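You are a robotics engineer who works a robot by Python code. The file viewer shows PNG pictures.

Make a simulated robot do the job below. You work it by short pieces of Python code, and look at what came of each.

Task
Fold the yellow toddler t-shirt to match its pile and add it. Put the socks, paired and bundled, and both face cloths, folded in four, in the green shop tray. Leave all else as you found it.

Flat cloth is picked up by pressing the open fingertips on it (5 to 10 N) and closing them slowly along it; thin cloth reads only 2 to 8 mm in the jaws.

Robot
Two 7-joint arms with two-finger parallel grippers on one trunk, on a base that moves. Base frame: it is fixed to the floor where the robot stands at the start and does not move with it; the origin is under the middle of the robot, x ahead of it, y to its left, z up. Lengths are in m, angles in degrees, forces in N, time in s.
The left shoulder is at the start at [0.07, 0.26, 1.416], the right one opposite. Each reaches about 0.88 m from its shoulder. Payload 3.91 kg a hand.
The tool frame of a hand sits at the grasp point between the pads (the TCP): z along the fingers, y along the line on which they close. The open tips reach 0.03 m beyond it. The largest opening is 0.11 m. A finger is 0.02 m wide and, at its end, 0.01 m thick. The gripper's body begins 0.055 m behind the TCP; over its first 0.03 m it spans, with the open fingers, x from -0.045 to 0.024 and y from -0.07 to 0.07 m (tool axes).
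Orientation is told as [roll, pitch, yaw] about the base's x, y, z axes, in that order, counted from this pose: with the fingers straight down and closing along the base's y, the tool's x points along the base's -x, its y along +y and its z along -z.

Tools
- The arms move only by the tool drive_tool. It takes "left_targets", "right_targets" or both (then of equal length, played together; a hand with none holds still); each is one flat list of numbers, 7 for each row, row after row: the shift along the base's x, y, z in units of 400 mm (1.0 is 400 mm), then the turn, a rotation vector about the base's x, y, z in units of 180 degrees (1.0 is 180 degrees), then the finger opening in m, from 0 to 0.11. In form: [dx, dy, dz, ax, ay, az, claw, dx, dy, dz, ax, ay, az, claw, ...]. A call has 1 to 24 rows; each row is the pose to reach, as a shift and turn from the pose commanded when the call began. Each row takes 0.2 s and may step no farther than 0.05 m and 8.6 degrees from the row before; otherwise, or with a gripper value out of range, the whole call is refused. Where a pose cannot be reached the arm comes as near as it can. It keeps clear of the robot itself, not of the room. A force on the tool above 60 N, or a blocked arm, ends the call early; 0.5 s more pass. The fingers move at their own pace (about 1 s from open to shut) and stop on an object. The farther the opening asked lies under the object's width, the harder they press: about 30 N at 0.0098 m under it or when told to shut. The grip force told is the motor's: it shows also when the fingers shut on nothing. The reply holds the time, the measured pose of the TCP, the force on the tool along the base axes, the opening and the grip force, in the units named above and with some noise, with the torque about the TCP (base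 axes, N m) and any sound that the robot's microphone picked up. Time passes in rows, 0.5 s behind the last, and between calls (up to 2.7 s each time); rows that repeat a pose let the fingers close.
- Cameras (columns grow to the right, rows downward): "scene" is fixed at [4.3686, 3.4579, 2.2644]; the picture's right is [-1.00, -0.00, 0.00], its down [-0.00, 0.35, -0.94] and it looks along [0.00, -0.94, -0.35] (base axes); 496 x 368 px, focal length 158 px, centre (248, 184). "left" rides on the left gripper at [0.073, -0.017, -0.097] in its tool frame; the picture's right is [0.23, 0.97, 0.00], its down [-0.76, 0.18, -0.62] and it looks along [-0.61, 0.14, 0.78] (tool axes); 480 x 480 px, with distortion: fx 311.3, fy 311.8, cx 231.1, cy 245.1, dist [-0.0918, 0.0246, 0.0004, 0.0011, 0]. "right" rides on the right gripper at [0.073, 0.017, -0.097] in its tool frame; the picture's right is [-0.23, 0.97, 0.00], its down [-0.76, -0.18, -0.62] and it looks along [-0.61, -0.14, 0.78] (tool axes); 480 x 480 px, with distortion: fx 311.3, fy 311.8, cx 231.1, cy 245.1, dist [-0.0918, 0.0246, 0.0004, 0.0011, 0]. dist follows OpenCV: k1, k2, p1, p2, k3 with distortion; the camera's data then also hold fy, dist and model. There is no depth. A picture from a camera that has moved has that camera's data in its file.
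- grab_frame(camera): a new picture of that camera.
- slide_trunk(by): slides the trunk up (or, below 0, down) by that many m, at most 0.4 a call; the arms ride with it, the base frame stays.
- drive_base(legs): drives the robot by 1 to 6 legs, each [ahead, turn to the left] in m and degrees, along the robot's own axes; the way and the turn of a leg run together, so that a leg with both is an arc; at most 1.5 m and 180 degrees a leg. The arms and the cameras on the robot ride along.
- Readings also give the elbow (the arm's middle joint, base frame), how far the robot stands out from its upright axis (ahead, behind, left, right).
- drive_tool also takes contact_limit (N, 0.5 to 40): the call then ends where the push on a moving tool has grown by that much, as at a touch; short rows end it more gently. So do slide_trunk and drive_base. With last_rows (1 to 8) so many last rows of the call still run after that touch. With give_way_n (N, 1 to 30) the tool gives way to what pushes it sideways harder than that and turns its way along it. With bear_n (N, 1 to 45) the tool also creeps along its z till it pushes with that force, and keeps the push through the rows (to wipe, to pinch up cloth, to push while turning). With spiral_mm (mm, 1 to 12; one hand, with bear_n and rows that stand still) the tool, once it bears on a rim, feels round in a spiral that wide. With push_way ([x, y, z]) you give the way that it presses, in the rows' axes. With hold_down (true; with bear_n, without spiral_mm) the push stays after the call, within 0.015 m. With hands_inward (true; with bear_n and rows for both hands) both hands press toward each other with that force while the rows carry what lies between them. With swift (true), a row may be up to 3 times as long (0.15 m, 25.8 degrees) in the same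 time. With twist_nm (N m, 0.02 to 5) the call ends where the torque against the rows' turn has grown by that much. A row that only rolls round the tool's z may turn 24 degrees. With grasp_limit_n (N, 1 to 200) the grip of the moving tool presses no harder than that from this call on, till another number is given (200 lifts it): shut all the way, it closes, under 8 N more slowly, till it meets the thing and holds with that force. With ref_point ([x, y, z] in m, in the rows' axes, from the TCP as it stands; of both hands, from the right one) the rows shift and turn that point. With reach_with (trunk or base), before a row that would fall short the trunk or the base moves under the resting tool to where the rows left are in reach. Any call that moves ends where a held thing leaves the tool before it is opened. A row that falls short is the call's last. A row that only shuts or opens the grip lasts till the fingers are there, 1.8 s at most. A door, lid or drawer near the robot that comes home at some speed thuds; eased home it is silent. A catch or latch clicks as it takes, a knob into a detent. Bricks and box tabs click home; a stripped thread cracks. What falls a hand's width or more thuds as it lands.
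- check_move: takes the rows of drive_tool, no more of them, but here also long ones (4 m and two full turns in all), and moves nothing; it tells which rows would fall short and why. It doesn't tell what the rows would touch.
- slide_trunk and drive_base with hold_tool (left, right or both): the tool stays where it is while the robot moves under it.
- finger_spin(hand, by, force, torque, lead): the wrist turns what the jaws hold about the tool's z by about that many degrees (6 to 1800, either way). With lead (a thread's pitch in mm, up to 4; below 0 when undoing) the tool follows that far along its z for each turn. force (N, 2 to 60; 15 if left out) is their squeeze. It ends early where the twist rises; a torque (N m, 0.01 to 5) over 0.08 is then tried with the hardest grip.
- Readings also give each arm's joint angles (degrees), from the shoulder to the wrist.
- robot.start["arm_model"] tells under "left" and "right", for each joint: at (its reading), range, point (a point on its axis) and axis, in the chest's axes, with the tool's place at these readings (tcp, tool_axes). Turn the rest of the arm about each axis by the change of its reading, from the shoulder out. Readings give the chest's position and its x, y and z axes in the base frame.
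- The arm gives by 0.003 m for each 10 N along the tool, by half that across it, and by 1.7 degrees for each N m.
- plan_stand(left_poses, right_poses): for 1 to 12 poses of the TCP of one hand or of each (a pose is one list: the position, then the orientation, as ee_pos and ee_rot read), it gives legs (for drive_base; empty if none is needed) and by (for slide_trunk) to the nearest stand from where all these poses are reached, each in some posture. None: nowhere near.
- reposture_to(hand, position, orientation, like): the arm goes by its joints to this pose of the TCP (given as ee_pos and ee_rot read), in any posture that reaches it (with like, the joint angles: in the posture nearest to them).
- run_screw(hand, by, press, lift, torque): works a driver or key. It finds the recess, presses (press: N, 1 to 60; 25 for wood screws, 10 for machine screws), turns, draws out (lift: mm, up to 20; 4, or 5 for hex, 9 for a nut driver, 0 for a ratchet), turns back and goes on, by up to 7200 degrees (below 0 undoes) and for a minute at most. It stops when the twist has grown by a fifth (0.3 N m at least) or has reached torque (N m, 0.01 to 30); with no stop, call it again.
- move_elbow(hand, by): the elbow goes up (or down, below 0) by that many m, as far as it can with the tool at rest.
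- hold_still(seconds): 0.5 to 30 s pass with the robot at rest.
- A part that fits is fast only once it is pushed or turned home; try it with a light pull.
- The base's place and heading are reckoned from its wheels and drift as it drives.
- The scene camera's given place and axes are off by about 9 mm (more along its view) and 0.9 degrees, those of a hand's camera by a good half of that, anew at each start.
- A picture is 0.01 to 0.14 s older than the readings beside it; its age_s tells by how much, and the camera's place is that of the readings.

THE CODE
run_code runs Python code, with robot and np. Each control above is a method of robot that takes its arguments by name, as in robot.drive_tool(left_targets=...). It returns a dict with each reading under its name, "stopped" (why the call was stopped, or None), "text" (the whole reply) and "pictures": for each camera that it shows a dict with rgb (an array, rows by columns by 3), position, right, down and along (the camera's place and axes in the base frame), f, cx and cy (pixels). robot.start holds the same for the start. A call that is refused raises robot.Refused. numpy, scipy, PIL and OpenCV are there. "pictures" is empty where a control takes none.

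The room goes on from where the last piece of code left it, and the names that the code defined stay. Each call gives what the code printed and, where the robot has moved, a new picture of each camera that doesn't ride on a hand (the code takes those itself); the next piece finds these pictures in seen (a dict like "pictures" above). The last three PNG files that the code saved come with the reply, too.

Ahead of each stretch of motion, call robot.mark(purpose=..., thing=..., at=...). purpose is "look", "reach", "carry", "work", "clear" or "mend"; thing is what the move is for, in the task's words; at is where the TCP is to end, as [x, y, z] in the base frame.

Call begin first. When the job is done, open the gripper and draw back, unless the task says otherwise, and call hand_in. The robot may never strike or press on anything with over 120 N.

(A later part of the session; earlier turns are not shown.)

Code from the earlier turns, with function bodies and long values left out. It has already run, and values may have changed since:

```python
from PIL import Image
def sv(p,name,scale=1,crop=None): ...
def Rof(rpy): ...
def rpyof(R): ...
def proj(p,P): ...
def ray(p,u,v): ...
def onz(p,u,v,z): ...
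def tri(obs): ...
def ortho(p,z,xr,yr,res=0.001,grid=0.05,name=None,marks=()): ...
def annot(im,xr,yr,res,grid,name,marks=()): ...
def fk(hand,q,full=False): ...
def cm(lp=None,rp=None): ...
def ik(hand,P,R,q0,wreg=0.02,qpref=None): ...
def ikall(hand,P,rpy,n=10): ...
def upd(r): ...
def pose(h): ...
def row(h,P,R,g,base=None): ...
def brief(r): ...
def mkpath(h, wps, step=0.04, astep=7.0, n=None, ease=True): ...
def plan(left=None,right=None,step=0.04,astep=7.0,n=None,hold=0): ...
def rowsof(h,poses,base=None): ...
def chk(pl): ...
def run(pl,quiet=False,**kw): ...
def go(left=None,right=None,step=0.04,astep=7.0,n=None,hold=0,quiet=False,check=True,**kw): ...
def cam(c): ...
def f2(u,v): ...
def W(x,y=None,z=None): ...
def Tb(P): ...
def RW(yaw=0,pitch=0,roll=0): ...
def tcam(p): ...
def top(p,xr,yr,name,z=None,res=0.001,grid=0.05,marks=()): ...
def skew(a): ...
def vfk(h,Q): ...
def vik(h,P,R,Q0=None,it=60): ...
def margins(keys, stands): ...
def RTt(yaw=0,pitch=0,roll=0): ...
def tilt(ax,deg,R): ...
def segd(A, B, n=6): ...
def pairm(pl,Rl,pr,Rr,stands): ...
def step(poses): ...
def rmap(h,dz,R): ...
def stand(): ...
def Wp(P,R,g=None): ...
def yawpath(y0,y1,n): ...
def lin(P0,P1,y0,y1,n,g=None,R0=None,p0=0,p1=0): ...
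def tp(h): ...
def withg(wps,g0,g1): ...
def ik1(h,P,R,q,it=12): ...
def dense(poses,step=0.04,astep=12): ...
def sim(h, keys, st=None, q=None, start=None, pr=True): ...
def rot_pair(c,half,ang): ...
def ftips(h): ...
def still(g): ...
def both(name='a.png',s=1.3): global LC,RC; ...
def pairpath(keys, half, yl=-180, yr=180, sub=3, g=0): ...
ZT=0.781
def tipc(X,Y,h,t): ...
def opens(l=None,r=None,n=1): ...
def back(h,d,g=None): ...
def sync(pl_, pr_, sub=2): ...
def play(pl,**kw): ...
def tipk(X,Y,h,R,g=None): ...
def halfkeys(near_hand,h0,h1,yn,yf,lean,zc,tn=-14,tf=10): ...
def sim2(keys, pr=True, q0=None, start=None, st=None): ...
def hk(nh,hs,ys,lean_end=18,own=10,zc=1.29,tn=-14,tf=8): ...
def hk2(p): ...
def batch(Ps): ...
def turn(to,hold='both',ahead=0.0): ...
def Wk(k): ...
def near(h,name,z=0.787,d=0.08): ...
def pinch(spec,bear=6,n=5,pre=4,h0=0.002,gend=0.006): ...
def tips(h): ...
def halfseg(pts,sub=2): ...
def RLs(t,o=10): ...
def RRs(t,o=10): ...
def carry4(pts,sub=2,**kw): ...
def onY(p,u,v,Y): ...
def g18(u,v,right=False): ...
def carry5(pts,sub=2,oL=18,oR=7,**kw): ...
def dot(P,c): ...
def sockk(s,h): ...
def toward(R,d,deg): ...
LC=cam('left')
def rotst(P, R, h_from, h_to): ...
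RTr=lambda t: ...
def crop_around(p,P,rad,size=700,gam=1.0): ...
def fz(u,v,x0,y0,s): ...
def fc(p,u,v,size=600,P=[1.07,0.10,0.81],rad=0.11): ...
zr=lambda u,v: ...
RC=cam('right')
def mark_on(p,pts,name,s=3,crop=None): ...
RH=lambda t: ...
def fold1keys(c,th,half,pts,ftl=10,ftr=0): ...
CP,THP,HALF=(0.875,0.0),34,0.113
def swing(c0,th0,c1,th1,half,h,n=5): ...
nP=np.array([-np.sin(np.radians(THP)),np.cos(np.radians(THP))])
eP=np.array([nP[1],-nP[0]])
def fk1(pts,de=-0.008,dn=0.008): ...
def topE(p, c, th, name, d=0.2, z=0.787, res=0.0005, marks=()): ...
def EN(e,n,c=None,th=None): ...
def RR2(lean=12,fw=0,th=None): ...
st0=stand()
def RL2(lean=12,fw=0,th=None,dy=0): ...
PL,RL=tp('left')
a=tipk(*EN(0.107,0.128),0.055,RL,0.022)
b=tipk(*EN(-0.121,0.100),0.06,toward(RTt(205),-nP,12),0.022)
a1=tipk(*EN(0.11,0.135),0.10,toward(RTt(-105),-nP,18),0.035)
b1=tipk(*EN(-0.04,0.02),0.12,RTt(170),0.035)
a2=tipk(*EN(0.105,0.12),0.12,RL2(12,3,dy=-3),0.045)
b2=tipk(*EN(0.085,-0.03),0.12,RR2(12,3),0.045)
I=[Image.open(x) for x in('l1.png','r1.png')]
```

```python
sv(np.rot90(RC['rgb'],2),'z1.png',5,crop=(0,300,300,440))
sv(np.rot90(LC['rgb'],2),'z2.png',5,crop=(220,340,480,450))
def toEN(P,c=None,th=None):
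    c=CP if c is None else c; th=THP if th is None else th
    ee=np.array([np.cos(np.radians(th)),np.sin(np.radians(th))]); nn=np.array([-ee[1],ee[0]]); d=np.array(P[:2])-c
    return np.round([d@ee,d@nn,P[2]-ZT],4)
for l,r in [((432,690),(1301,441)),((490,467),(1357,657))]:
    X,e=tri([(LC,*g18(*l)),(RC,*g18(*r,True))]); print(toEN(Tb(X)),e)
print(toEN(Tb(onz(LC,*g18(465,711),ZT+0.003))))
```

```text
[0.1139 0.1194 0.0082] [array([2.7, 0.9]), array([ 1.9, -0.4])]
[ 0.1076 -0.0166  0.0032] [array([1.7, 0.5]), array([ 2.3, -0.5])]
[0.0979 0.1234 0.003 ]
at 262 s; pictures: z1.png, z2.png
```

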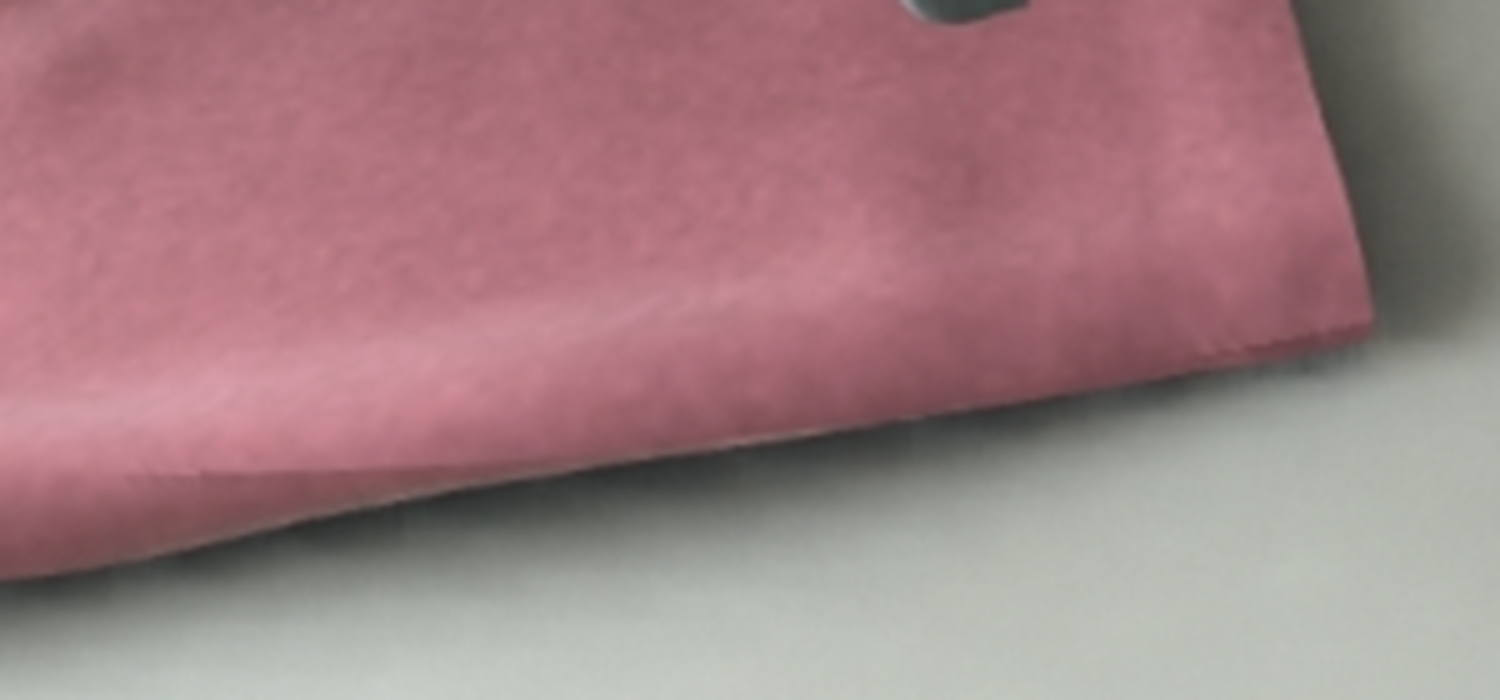

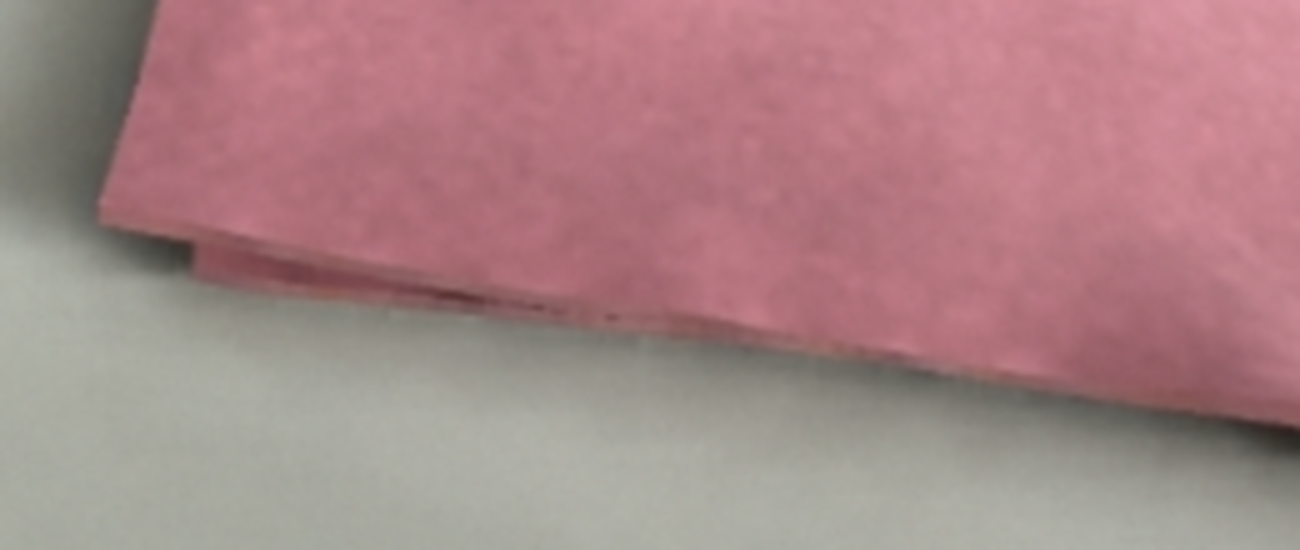

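```python
RLp=RL2(8,-5,dy=-3); RRp=RR2(8,-5)
a=tipk(*EN(0.097,0.107),0.035,RLp,0.046); b=tipk(*EN(0.098,-0.003),0.035,RRp,0.037)
a3=tipk(*EN(0.097,0.107),0.0,RLp); b3=tipk(*EN(0.098,-0.003),0.0,RRp)
sim2([(a[0],a[1],b[0],b[1],None),(a3[0],a3[1],b3[0],b3[1],None)])
print(chk(plan([Wk(a),Wk(tipk(*EN(0.097,0.107),0.005,RLp))],[Wk(b),Wk(tipk(*EN(0.098,-0.003),0.005,RRp))])))
robot.mark(purpose='reach',thing='pink face cloth (far end, second fold)',at=[float(x) for x in W(a3[0])])
go([Wk(a)],[Wk(b)],quiet=True)
both('s1.png',1.8); print(tips('left'),tips('right'))
def nearE(h,name,z=0.787,d=0.07,c=None,th=None):
    th=THP if th is None else th
    P=tips(h); topE(LC if h=='left' else RC,P[:2],th,name,d=d,z=z,res=d/300,marks=ftips(h))
def cat(names,out): Image.fromarray(np.hstack([np.array(Image.open(i).convert('RGB')) for i in names])).save(out)
nearE('left','l0.png');nearE('right','r0.png');cat(['l0.png','r0.png'],'a0.png'); both('s1.png',1.8)
```

```text
27/5 8/2 0.16 | 33/5 1/3 0.16
every row is in reach
[0.8951 0.1424 0.0347] [0.9578 0.0528 0.0355]
at 263 s; pictures: scene, r0.png, a0.png, s1.png
```

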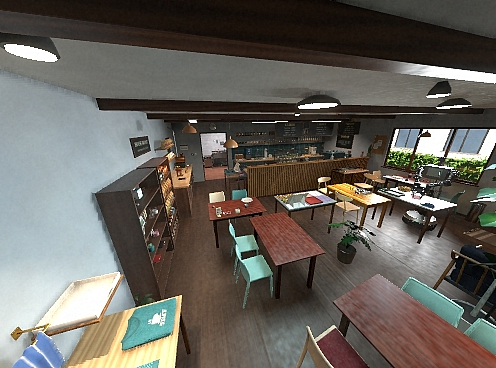

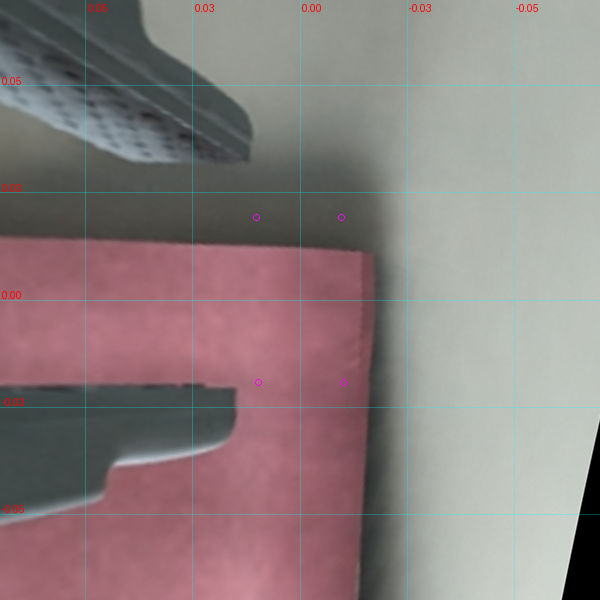

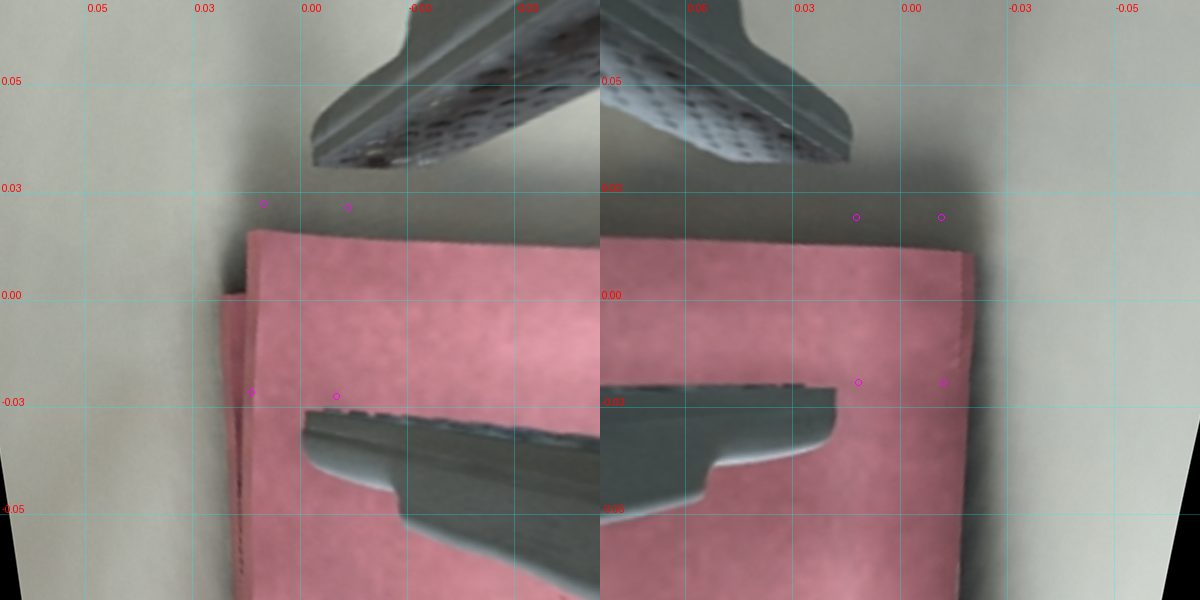

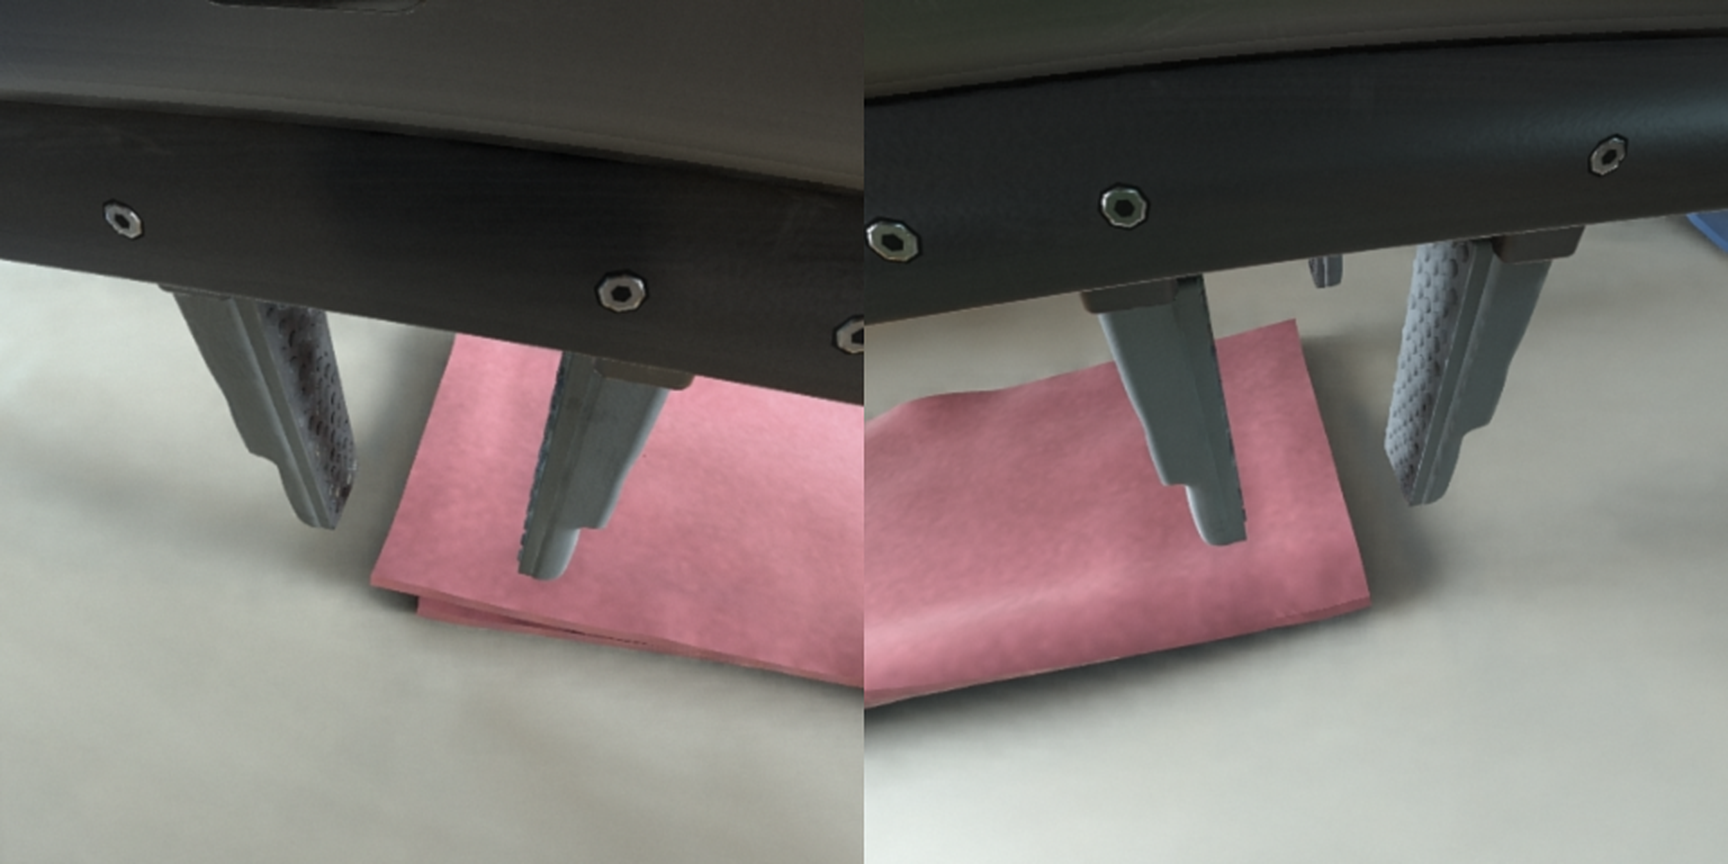

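```python
r=pinch({'left':(EN(0.096,0.107),RLp,-eP),'right':(EN(0.097,-0.003),RRp,-eP)},bear=6,n=5,pre=3,h0=0.004,gend=0.011)
both('s1.png',1.8); print(tips('left'),tips('right'),toEN(tips('left')+[0,0,ZT]),toEN(tips('right')+[0,0,ZT]))
```

```text
t=267.3 stop=None
 left p=[0.8084, 0.3739, 0.815] r=[-4.0, -8.3, -42.8] F=[1.1, 0.6, 6.2] gap=0.0048 gf=29.9 q=[66, 12, -110, 77, -52, -13, 89]
 right p=[0.9014, 0.3033, 0.8146] r=[4.8, -8.3, 139.9] F=[-0.2, -0.1, 4.8] gap=0.005 gf=18.3 q=[67, -15, -126, 26, -57, 24, 22] 
 left joints allow a turn about the tool's z of: [280.0, -120.0] | right joints allow a turn about the tool's z of: [160.0, -210.0]
[0.8806 0.1318 0.0044] [0.9456 0.0453 0.004 ] [0.0783 0.1061 0.0044] [ 0.0839 -0.0019  0.004 ]
at 267 s; pictures: scene, s1.png
```

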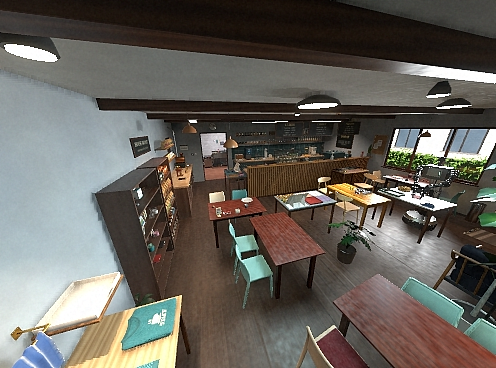

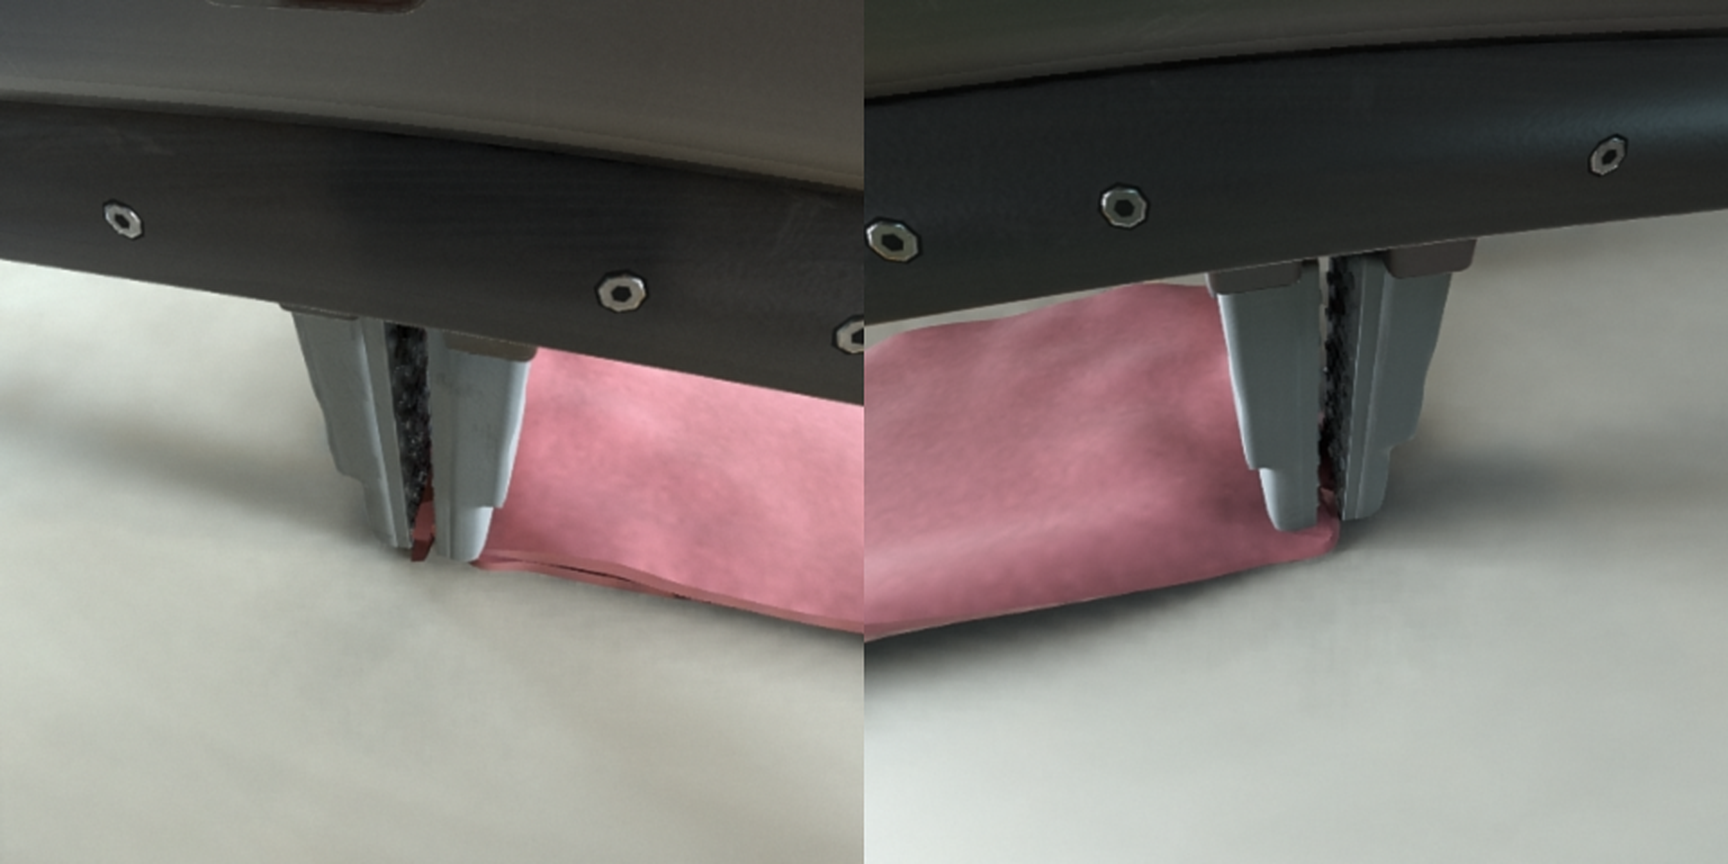

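```python
def fk2(pts,c=None,th=None,dyl=-3):
    kl=[];kr=[]
    for eL,nL,eR,nR,h,lL,lR,fwL,fwR in pts:
        kl.append(tipk(*EN(eL,nL,c,th),h,RL2(lL,fwL,th,dy=dyl),0)); kr.append(tipk(*EN(eR,nR,c,th),h,RR2(lR,fwR,th),0))
    return kl,kr
F2a=[(0.068,0.106,0.073,-0.002,0.04,9,8,-2,-2),(0.035,0.106,0.038,-0.003,0.078,12,7,3,3),(-0.02,0.105,-0.02,-0.004,0.098,16,6,8,10)]
F2b=[(-0.072,0.104,-0.076,-0.005,0.088,20,6,10,15),(-0.112,0.103,-0.119,-0.006,0.055,22,6,11,19),(-0.130,0.103,-0.139,-0.006,0.024,22,6,12,22)]
kl,kr=fk2(F2a+F2b); sim2([(a[0],a[1],b[0],b[1],None) for a,b in zip(kl,kr)]); print(chk(sync(kl,kr)))
robot.mark(purpose='work',thing='pink face cloth (second fold)',at=[float(x) for x in W(kl[-1][0])])
play(sync(kl[:3],kr[:3]))
both('s1.png',1.8)
```

```text
28/5 19/2 0.16 | 25/5 23/5 0.16 | 19/5 25/5 0.17 | 16/5 28/4 0.18 | 14/5 25/4 0.19 | 16/5 27/4 0.19
every row is in reach
t=269.6 stop=None
 left p=[0.7395, 0.2952, 0.9047] r=[8.4, -15.5, -43.2] F=[1.4, -1.8, -0.5] gap=0.0042 gf=30.3 q=[70, 8, -109, 111, -68, -42, 127]
 right p=[0.8301, 0.2163, 0.9062] r=[-9.8, -6.1, 140.0] F=[-1.6, 1.4, 0.1] gap=0.0043 gf=29.8 q=[74, 18, -106, 102, -60, -24, 50] 
 left joints allow a turn about the tool's z of: [310.0, -50.0] | right joints allow a turn about the tool's z of: [130.0, -230.0]
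at 270 s; pictures: scene, s1.png
```

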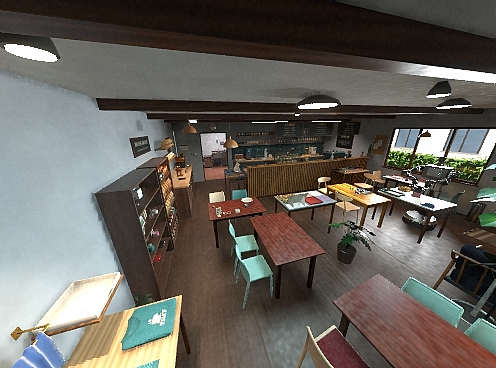

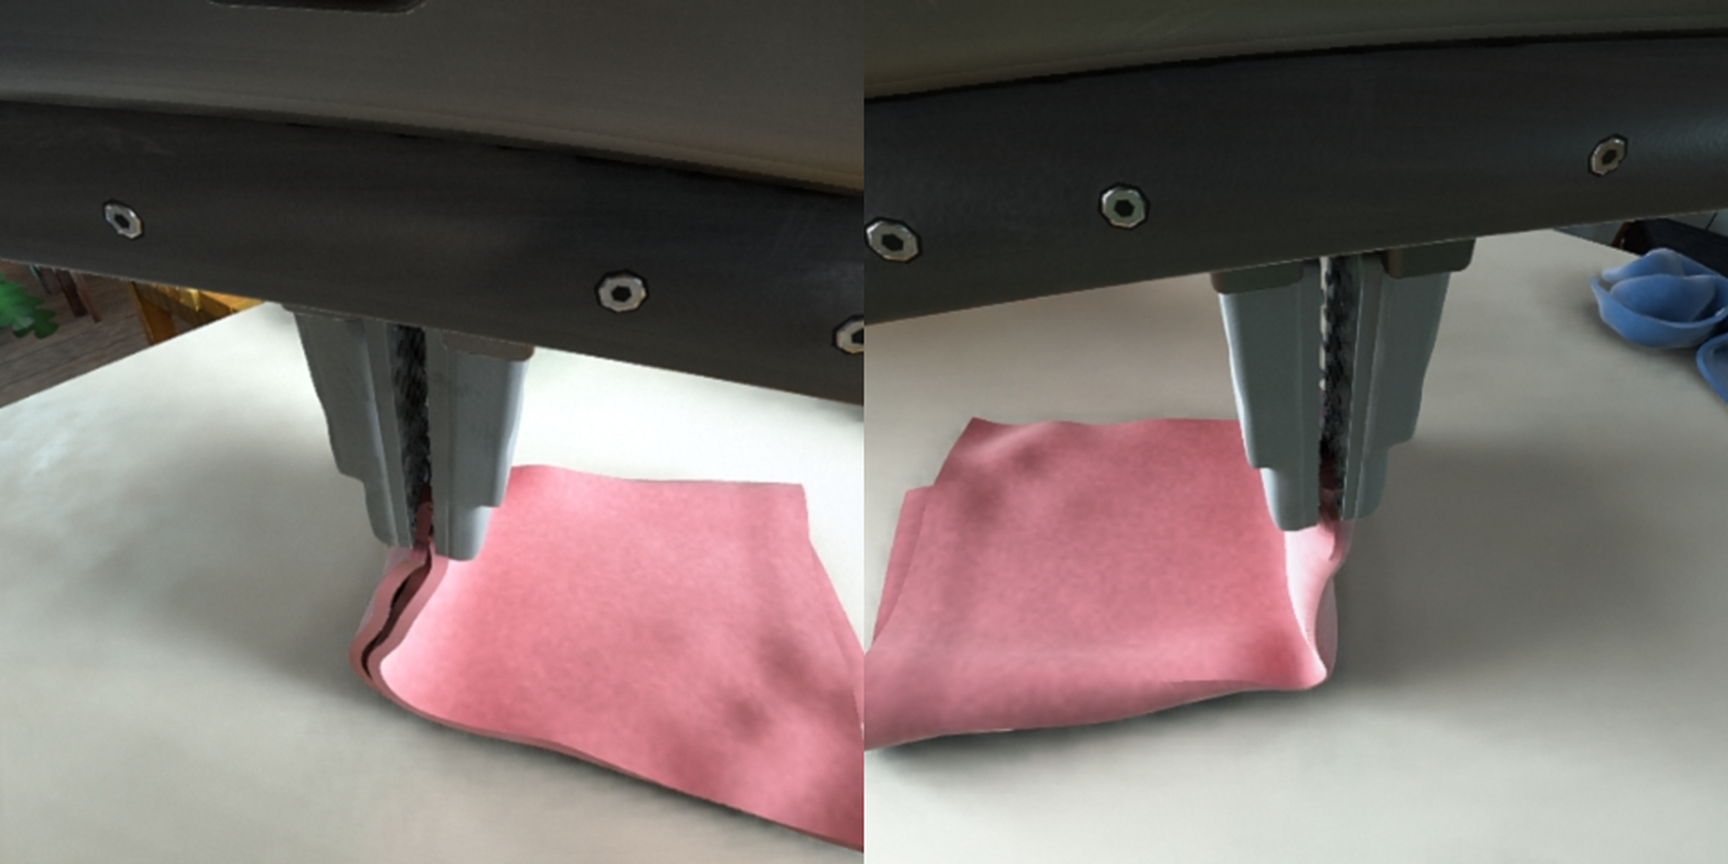

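```python
for nm,p,uv,z in [('crease corner',LC,g18(803,486),0.007),('top corner',RC,g18(973,417,True),0.008),('bottom corner',RC,g18(906,490,True),0.004)]:
    print(nm,toEN(Tb(onz(p,*uv,ZT+z))))
topE(LC,EN(-0.06,0.05),THP,'l1.png',d=0.15,z=0.789); topE(RC,EN(-0.06,0.05),THP,'r1.png',d=0.15,z=0.789); cat(['l1.png','r1.png'],'a1.png')
```

```text
crease corner [-0.1664 -0.0176  0.007 ]
top corner [-0.1441  0.1341  0.008 ]
bottom corner [-0.1665  0.0937  0.004 ]
at 270 s; pictures: l1.png, r1.png, a1.png
```

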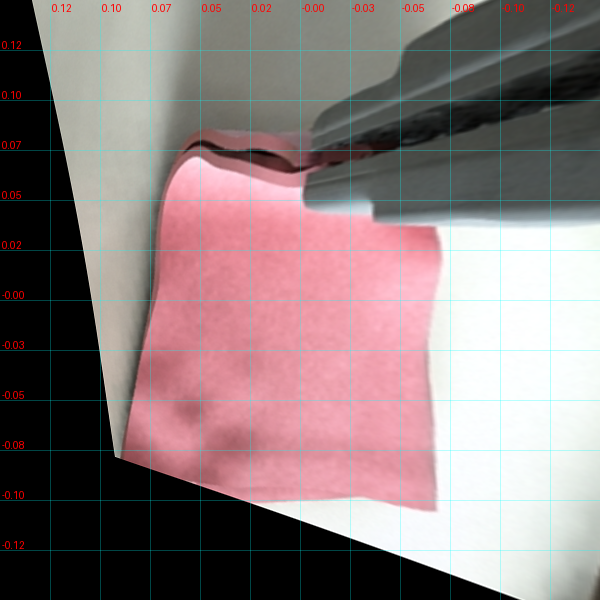

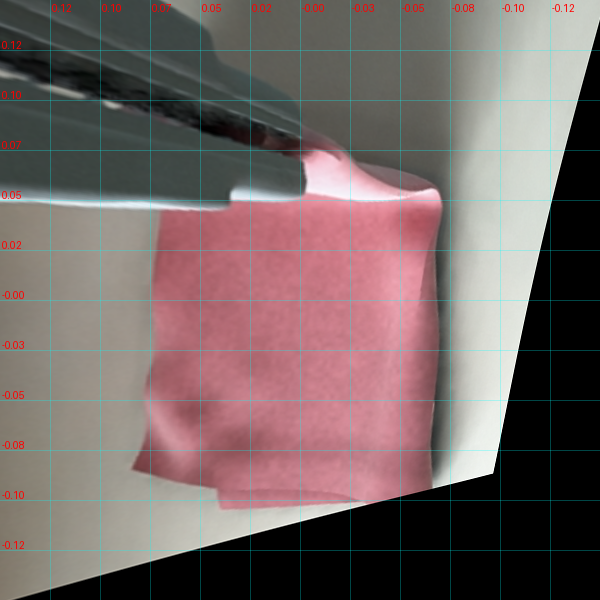

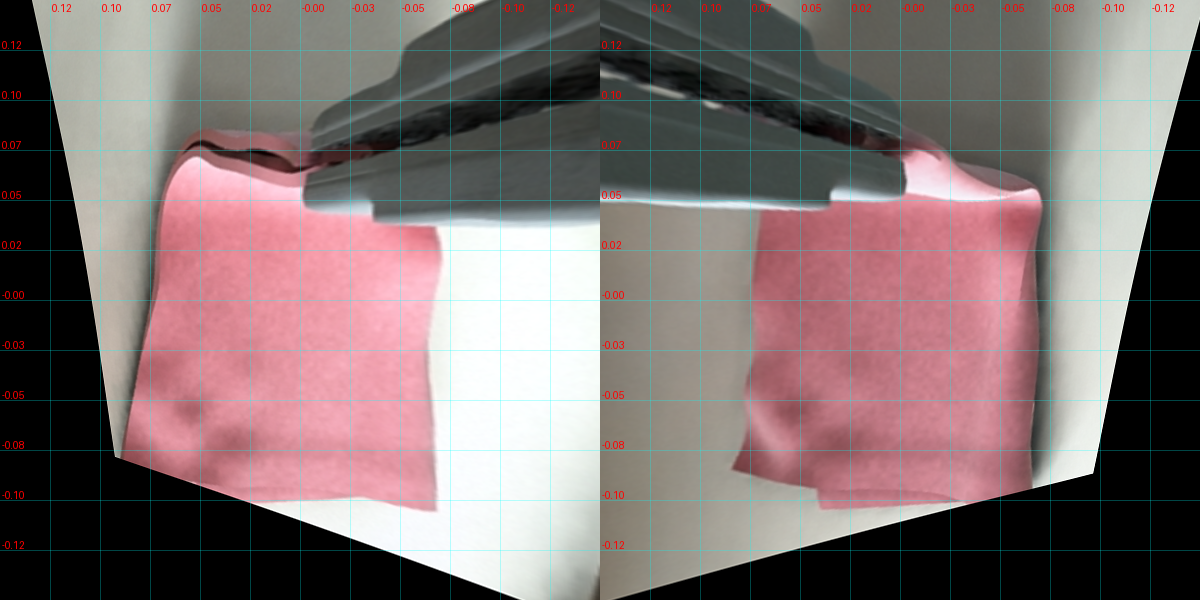

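```python
F2b=[(-0.072,0.106,-0.076,-0.003,0.088,20,6,10,15),(-0.111,0.107,-0.119,-0.002,0.055,22,6,11,19),(-0.128,0.107,-0.139,-0.002,0.022,22,6,12,22)]
kl,kr=fk2(F2b)
play(sync(kl,kr))
topE(cam('left'),EN(-0.1,0.05),THP,'l1.png',d=0.12,z=0.795,res=0.0004); topE(cam('right'),EN(-0.1,0.05),THP,'r1.png',d=0.12,z=0.795,res=0.0004); cat(['l1.png','r1.png'],'a1.png')
both('s1.png',1.8)
```

```text
t=271.3 stop=None
 left p=[0.664, 0.2138, 0.8308] r=[12.8, -21.4, -43.1] F=[2.6, -2.5, -0.9] gap=0.0041 gf=29.7 q=[58, -6, -123, 106, -65, -63, 139]
 right p=[0.748, 0.1234, 0.8304] r=[-21.9, -6.1, 139.8] F=[-2.2, 2.7, 1.1] gap=0.0043 gf=29.8 q=[55, 34, -114, 117, -27, -53, 23] 
 left joints allow a turn about the tool's z of: [330.0, -250.0] | right joints allow a turn about the tool's z of: [220.0, -210.0]
at 272 s; pictures: scene, r1.png, a1.png, s1.png
```

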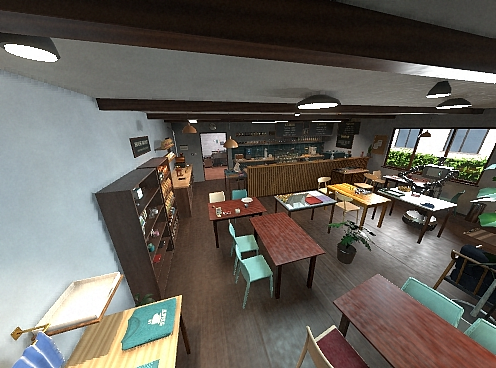

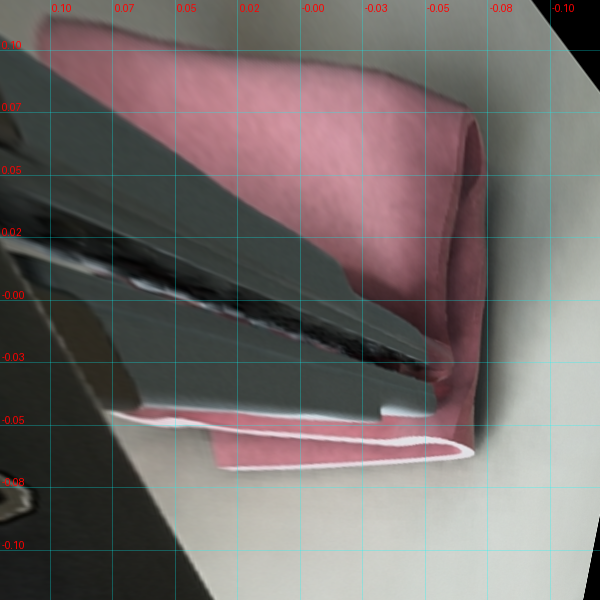

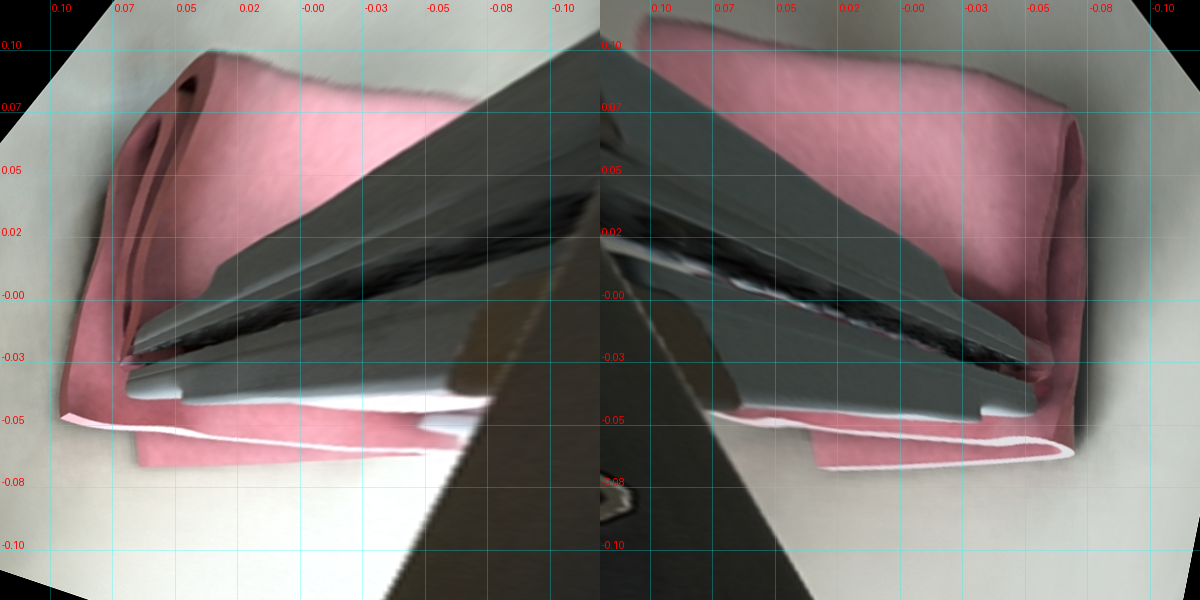

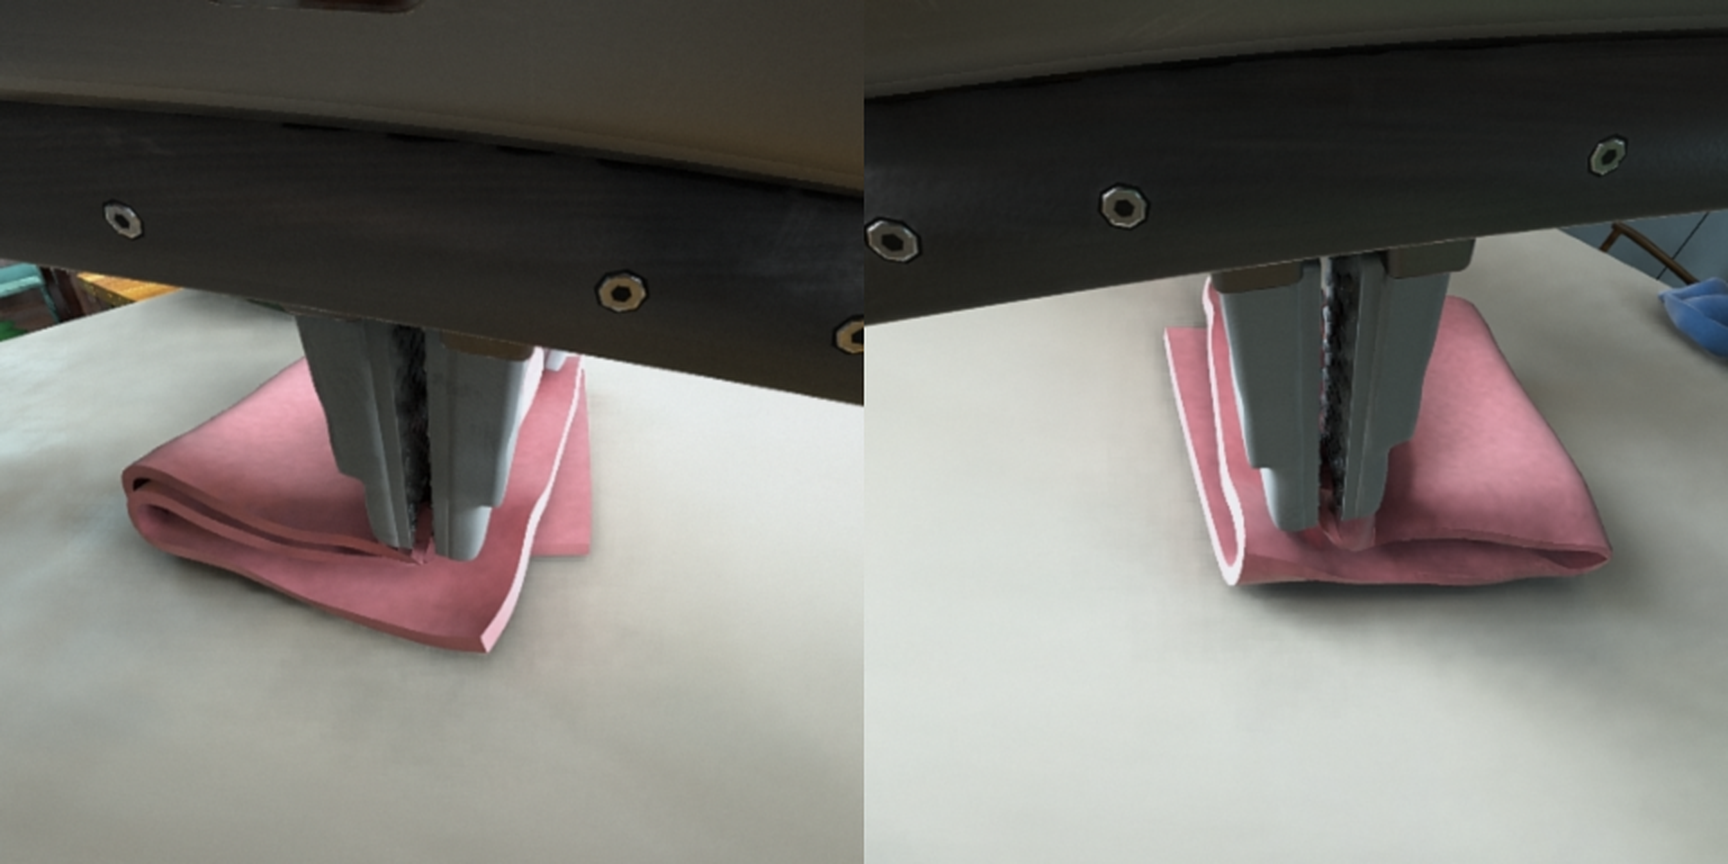

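```python
st0=stand()
RRk=RR2(0,9)
def RTr(fw,yaw=90,lean=0): 
    d=np.array([np.cos(np.radians(yaw-90)),np.sin(np.radians(yaw-90))]); return toward(toward(RTt(yaw),d,fw),[-d[1],d[0]],lean)
for hd,dz,fw in [(4,0,28),(4,-0.07,28),(-4,-0.07,28),(-10,-0.07,28),(-10,0,28),(-4,0,34),(4,0,34),(-10,-0.04,32)]:
    st1=st0+[0,0,hd-4,dz]
    ks=[tipk(*EN(-0.15,0.03),0.08,RR2(4,15))[:2],tipk(*EN(-0.15,0.05),0.005,RRk)[:2],tipk(*EN(-0.08,0.05),0.12,RR2(0,14))[:2],tipk(*EN(-0.04,0.02),0.2,RR2(0,14))[:2],
        (*tipk(0.95,-0.2,0.2,RTr(22,100))[:2],st1),tipk(1.10,-0.305,0.19,RTr(fw))[:2],tipk(1.11,-0.305,0.11,RTr(fw))[:2],tipk(1.07,-0.305,0.06,RTr(fw))[:2],tipk(1.025,-0.305,0.015,RTr(fw-5))[:2]]
    print(hd,dz,fw,end=' '); sim('right',ks)
```

```text
4 0 28 right [(17, 4), (21, 5), (18, 5), (20, 5), (20, 4), (29, 3), (36, 3), (39, 3), (40, 3)] [  64.   42. -106.   76.  -33.  -24.   31.]
4 -0.07 28 right [(17, 4), (21, 5), (18, 5), (20, 5), (18, 4), (25, 5), (33, 3), (36, 3), (37, 3)] [  74.   46. -109.   87.  -41.  -25.   39.]
-4 -0.07 28 right [(17, 4), (21, 5), (18, 5), (20, 5), (21, 4), (27, 5), (33, 3), (35, 3), (37, 3)] [  75.   34. -109.   78.  -42.  -21.   36.]
-10 -0.07 28 right [(17, 4), (21, 5), (18, 5), (20, 5), (22, 4), (29, 5), (33, 3), (35, 3), (37, 3)] [  75.   24. -109.   70.  -43.  -18.   33.]
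-10 0 28 right [(17, 4), (21, 5), (18, 5), (20, 5), (23, 4), (31, 3), (36, 3), (38, 3), (39, 3)] [  66.   20. -107.   57.  -36.  -16.   24.]
-4 0 34 right [(17, 4), (21, 5), (18, 5), (20, 5), (22, 4), (31, 3), (37, 3), (39, 3), (40, 3)] [  63.   33. -106.   71.  -27.  -26.   25.]
4 0 34 right [(17, 4), (21, 5), (18, 5), (20, 5), (20, 4), (30, 3), (37, 3), (39, 3), (40, 3)] [  61.   44. -106.   80.  -24.  -30.   27.]
-10 -0.04 32 right [(17, 4), (21, 5), (18, 5), (20, 5), (22, 4), (30, 5), (35, 3), (37, 3), (39, 3)] [  70.   25. -107.   69.  -36.  -22.   28.]
at 272 s; pictures: none, as the robot has not moved
```

```python
RLc=tp('left')[1]; RRc=tp('right')[1]
a0=tipk(*EN(-0.134,0.112),0.06,RL2(22,10,dy=-3),0.024); b0=tipk(*EN(-0.146,-0.002),0.06,RR2(6,18),0.024)
dL=np.array([np.cos(np.radians(20)),np.sin(np.radians(20))])
a1=tipk(0.78,0.17,0.14,toward(RL2(14,10,dy=-3),dL,3),0.03); b1=tipk(*EN(-0.150,0.0),0.085,RR2(4,14),0.035)
a2=tipk(0.96,0.39,0.17,toward(RTt(-52),[1,0],14),0.034); b2=tipk(*EN(-0.150,0.02),0.085,RR2(0,10),0.05)
sim2([(a[0],a[1],b[0],b[1],None) for a,b in((a0,b0),(a1,b1),(a2,b2))])
robot.mark(purpose='clear',thing='pink face cloth',at=[float(x) for x in W(b0[0])])
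opens(0.02,0.02,1)
go([Wk(a0)],[Wk(b0)],quiet=True)
both('s1.png',1.8)
```

```text
7/5 21/4 0.19 | 9/5 17/4 0.21 | 16/4 17/4 0.33
at 274 s; pictures: scene, s1.png
```

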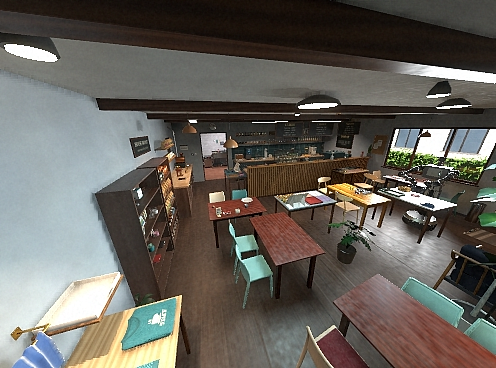

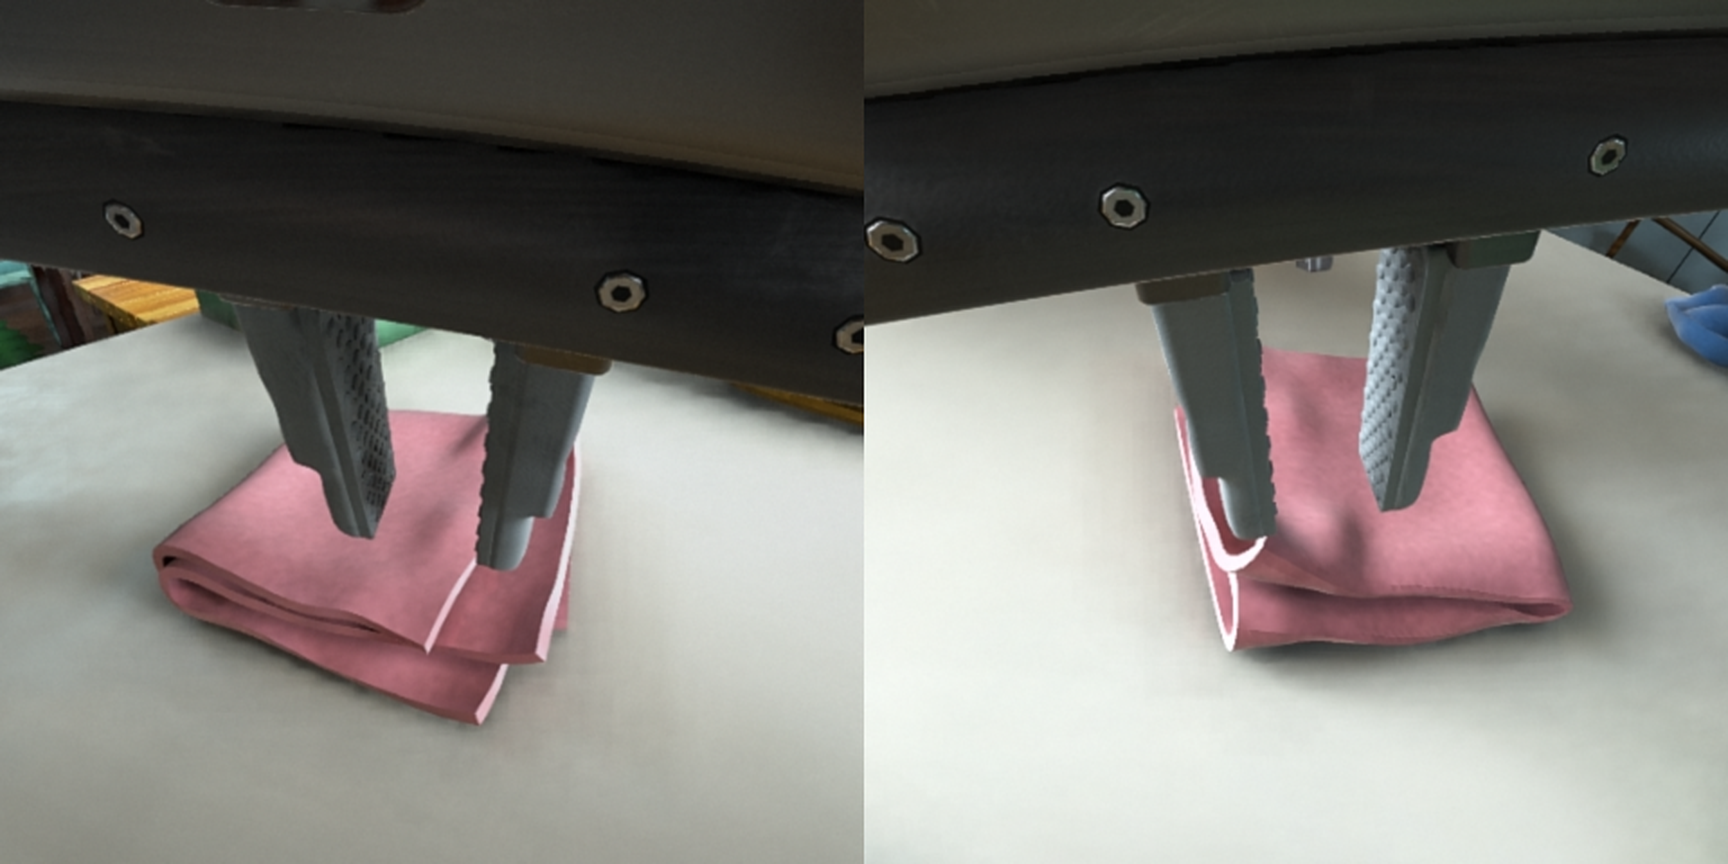

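```python
LCp=LC; RCp=RC
topE(LC,EN(-0.1,0.05),THP,'l1.png',d=0.12,z=0.797,res=0.0004)
for nm,uv,z in [('L4',(428,650),0.017),('L3',(543,658),0.013),('L2',(480,720),0.005),('L1',(567,628),0.003)]:
    print(nm,toEN(Tb(onz(LC,*g18(*uv),ZT+z))))
robot.mark(purpose='reach',thing='pink face cloth (open edge)',at=[float(x) for x in W(b2[0])])
go([Wk(a1),Wk(a2)],[Wk(b1),Wk(b2)],quiet=True)
topE(cam('right'),EN(-0.1,0.05),THP,'r1.png',d=0.12,z=0.797,res=0.0004); cat(['l1.png','r1.png'],'a1.png')
both('s1.png',1.8); LCb=LC
```

```text
L4 [-0.1283  0.1265  0.017 ]
L3 [-0.16    0.1213  0.013 ]
L2 [-0.1445  0.1377  0.005 ]
L1 [-0.1658  0.1006  0.003 ]
at 277 s; pictures: scene, r1.png, a1.png, s1.png
```

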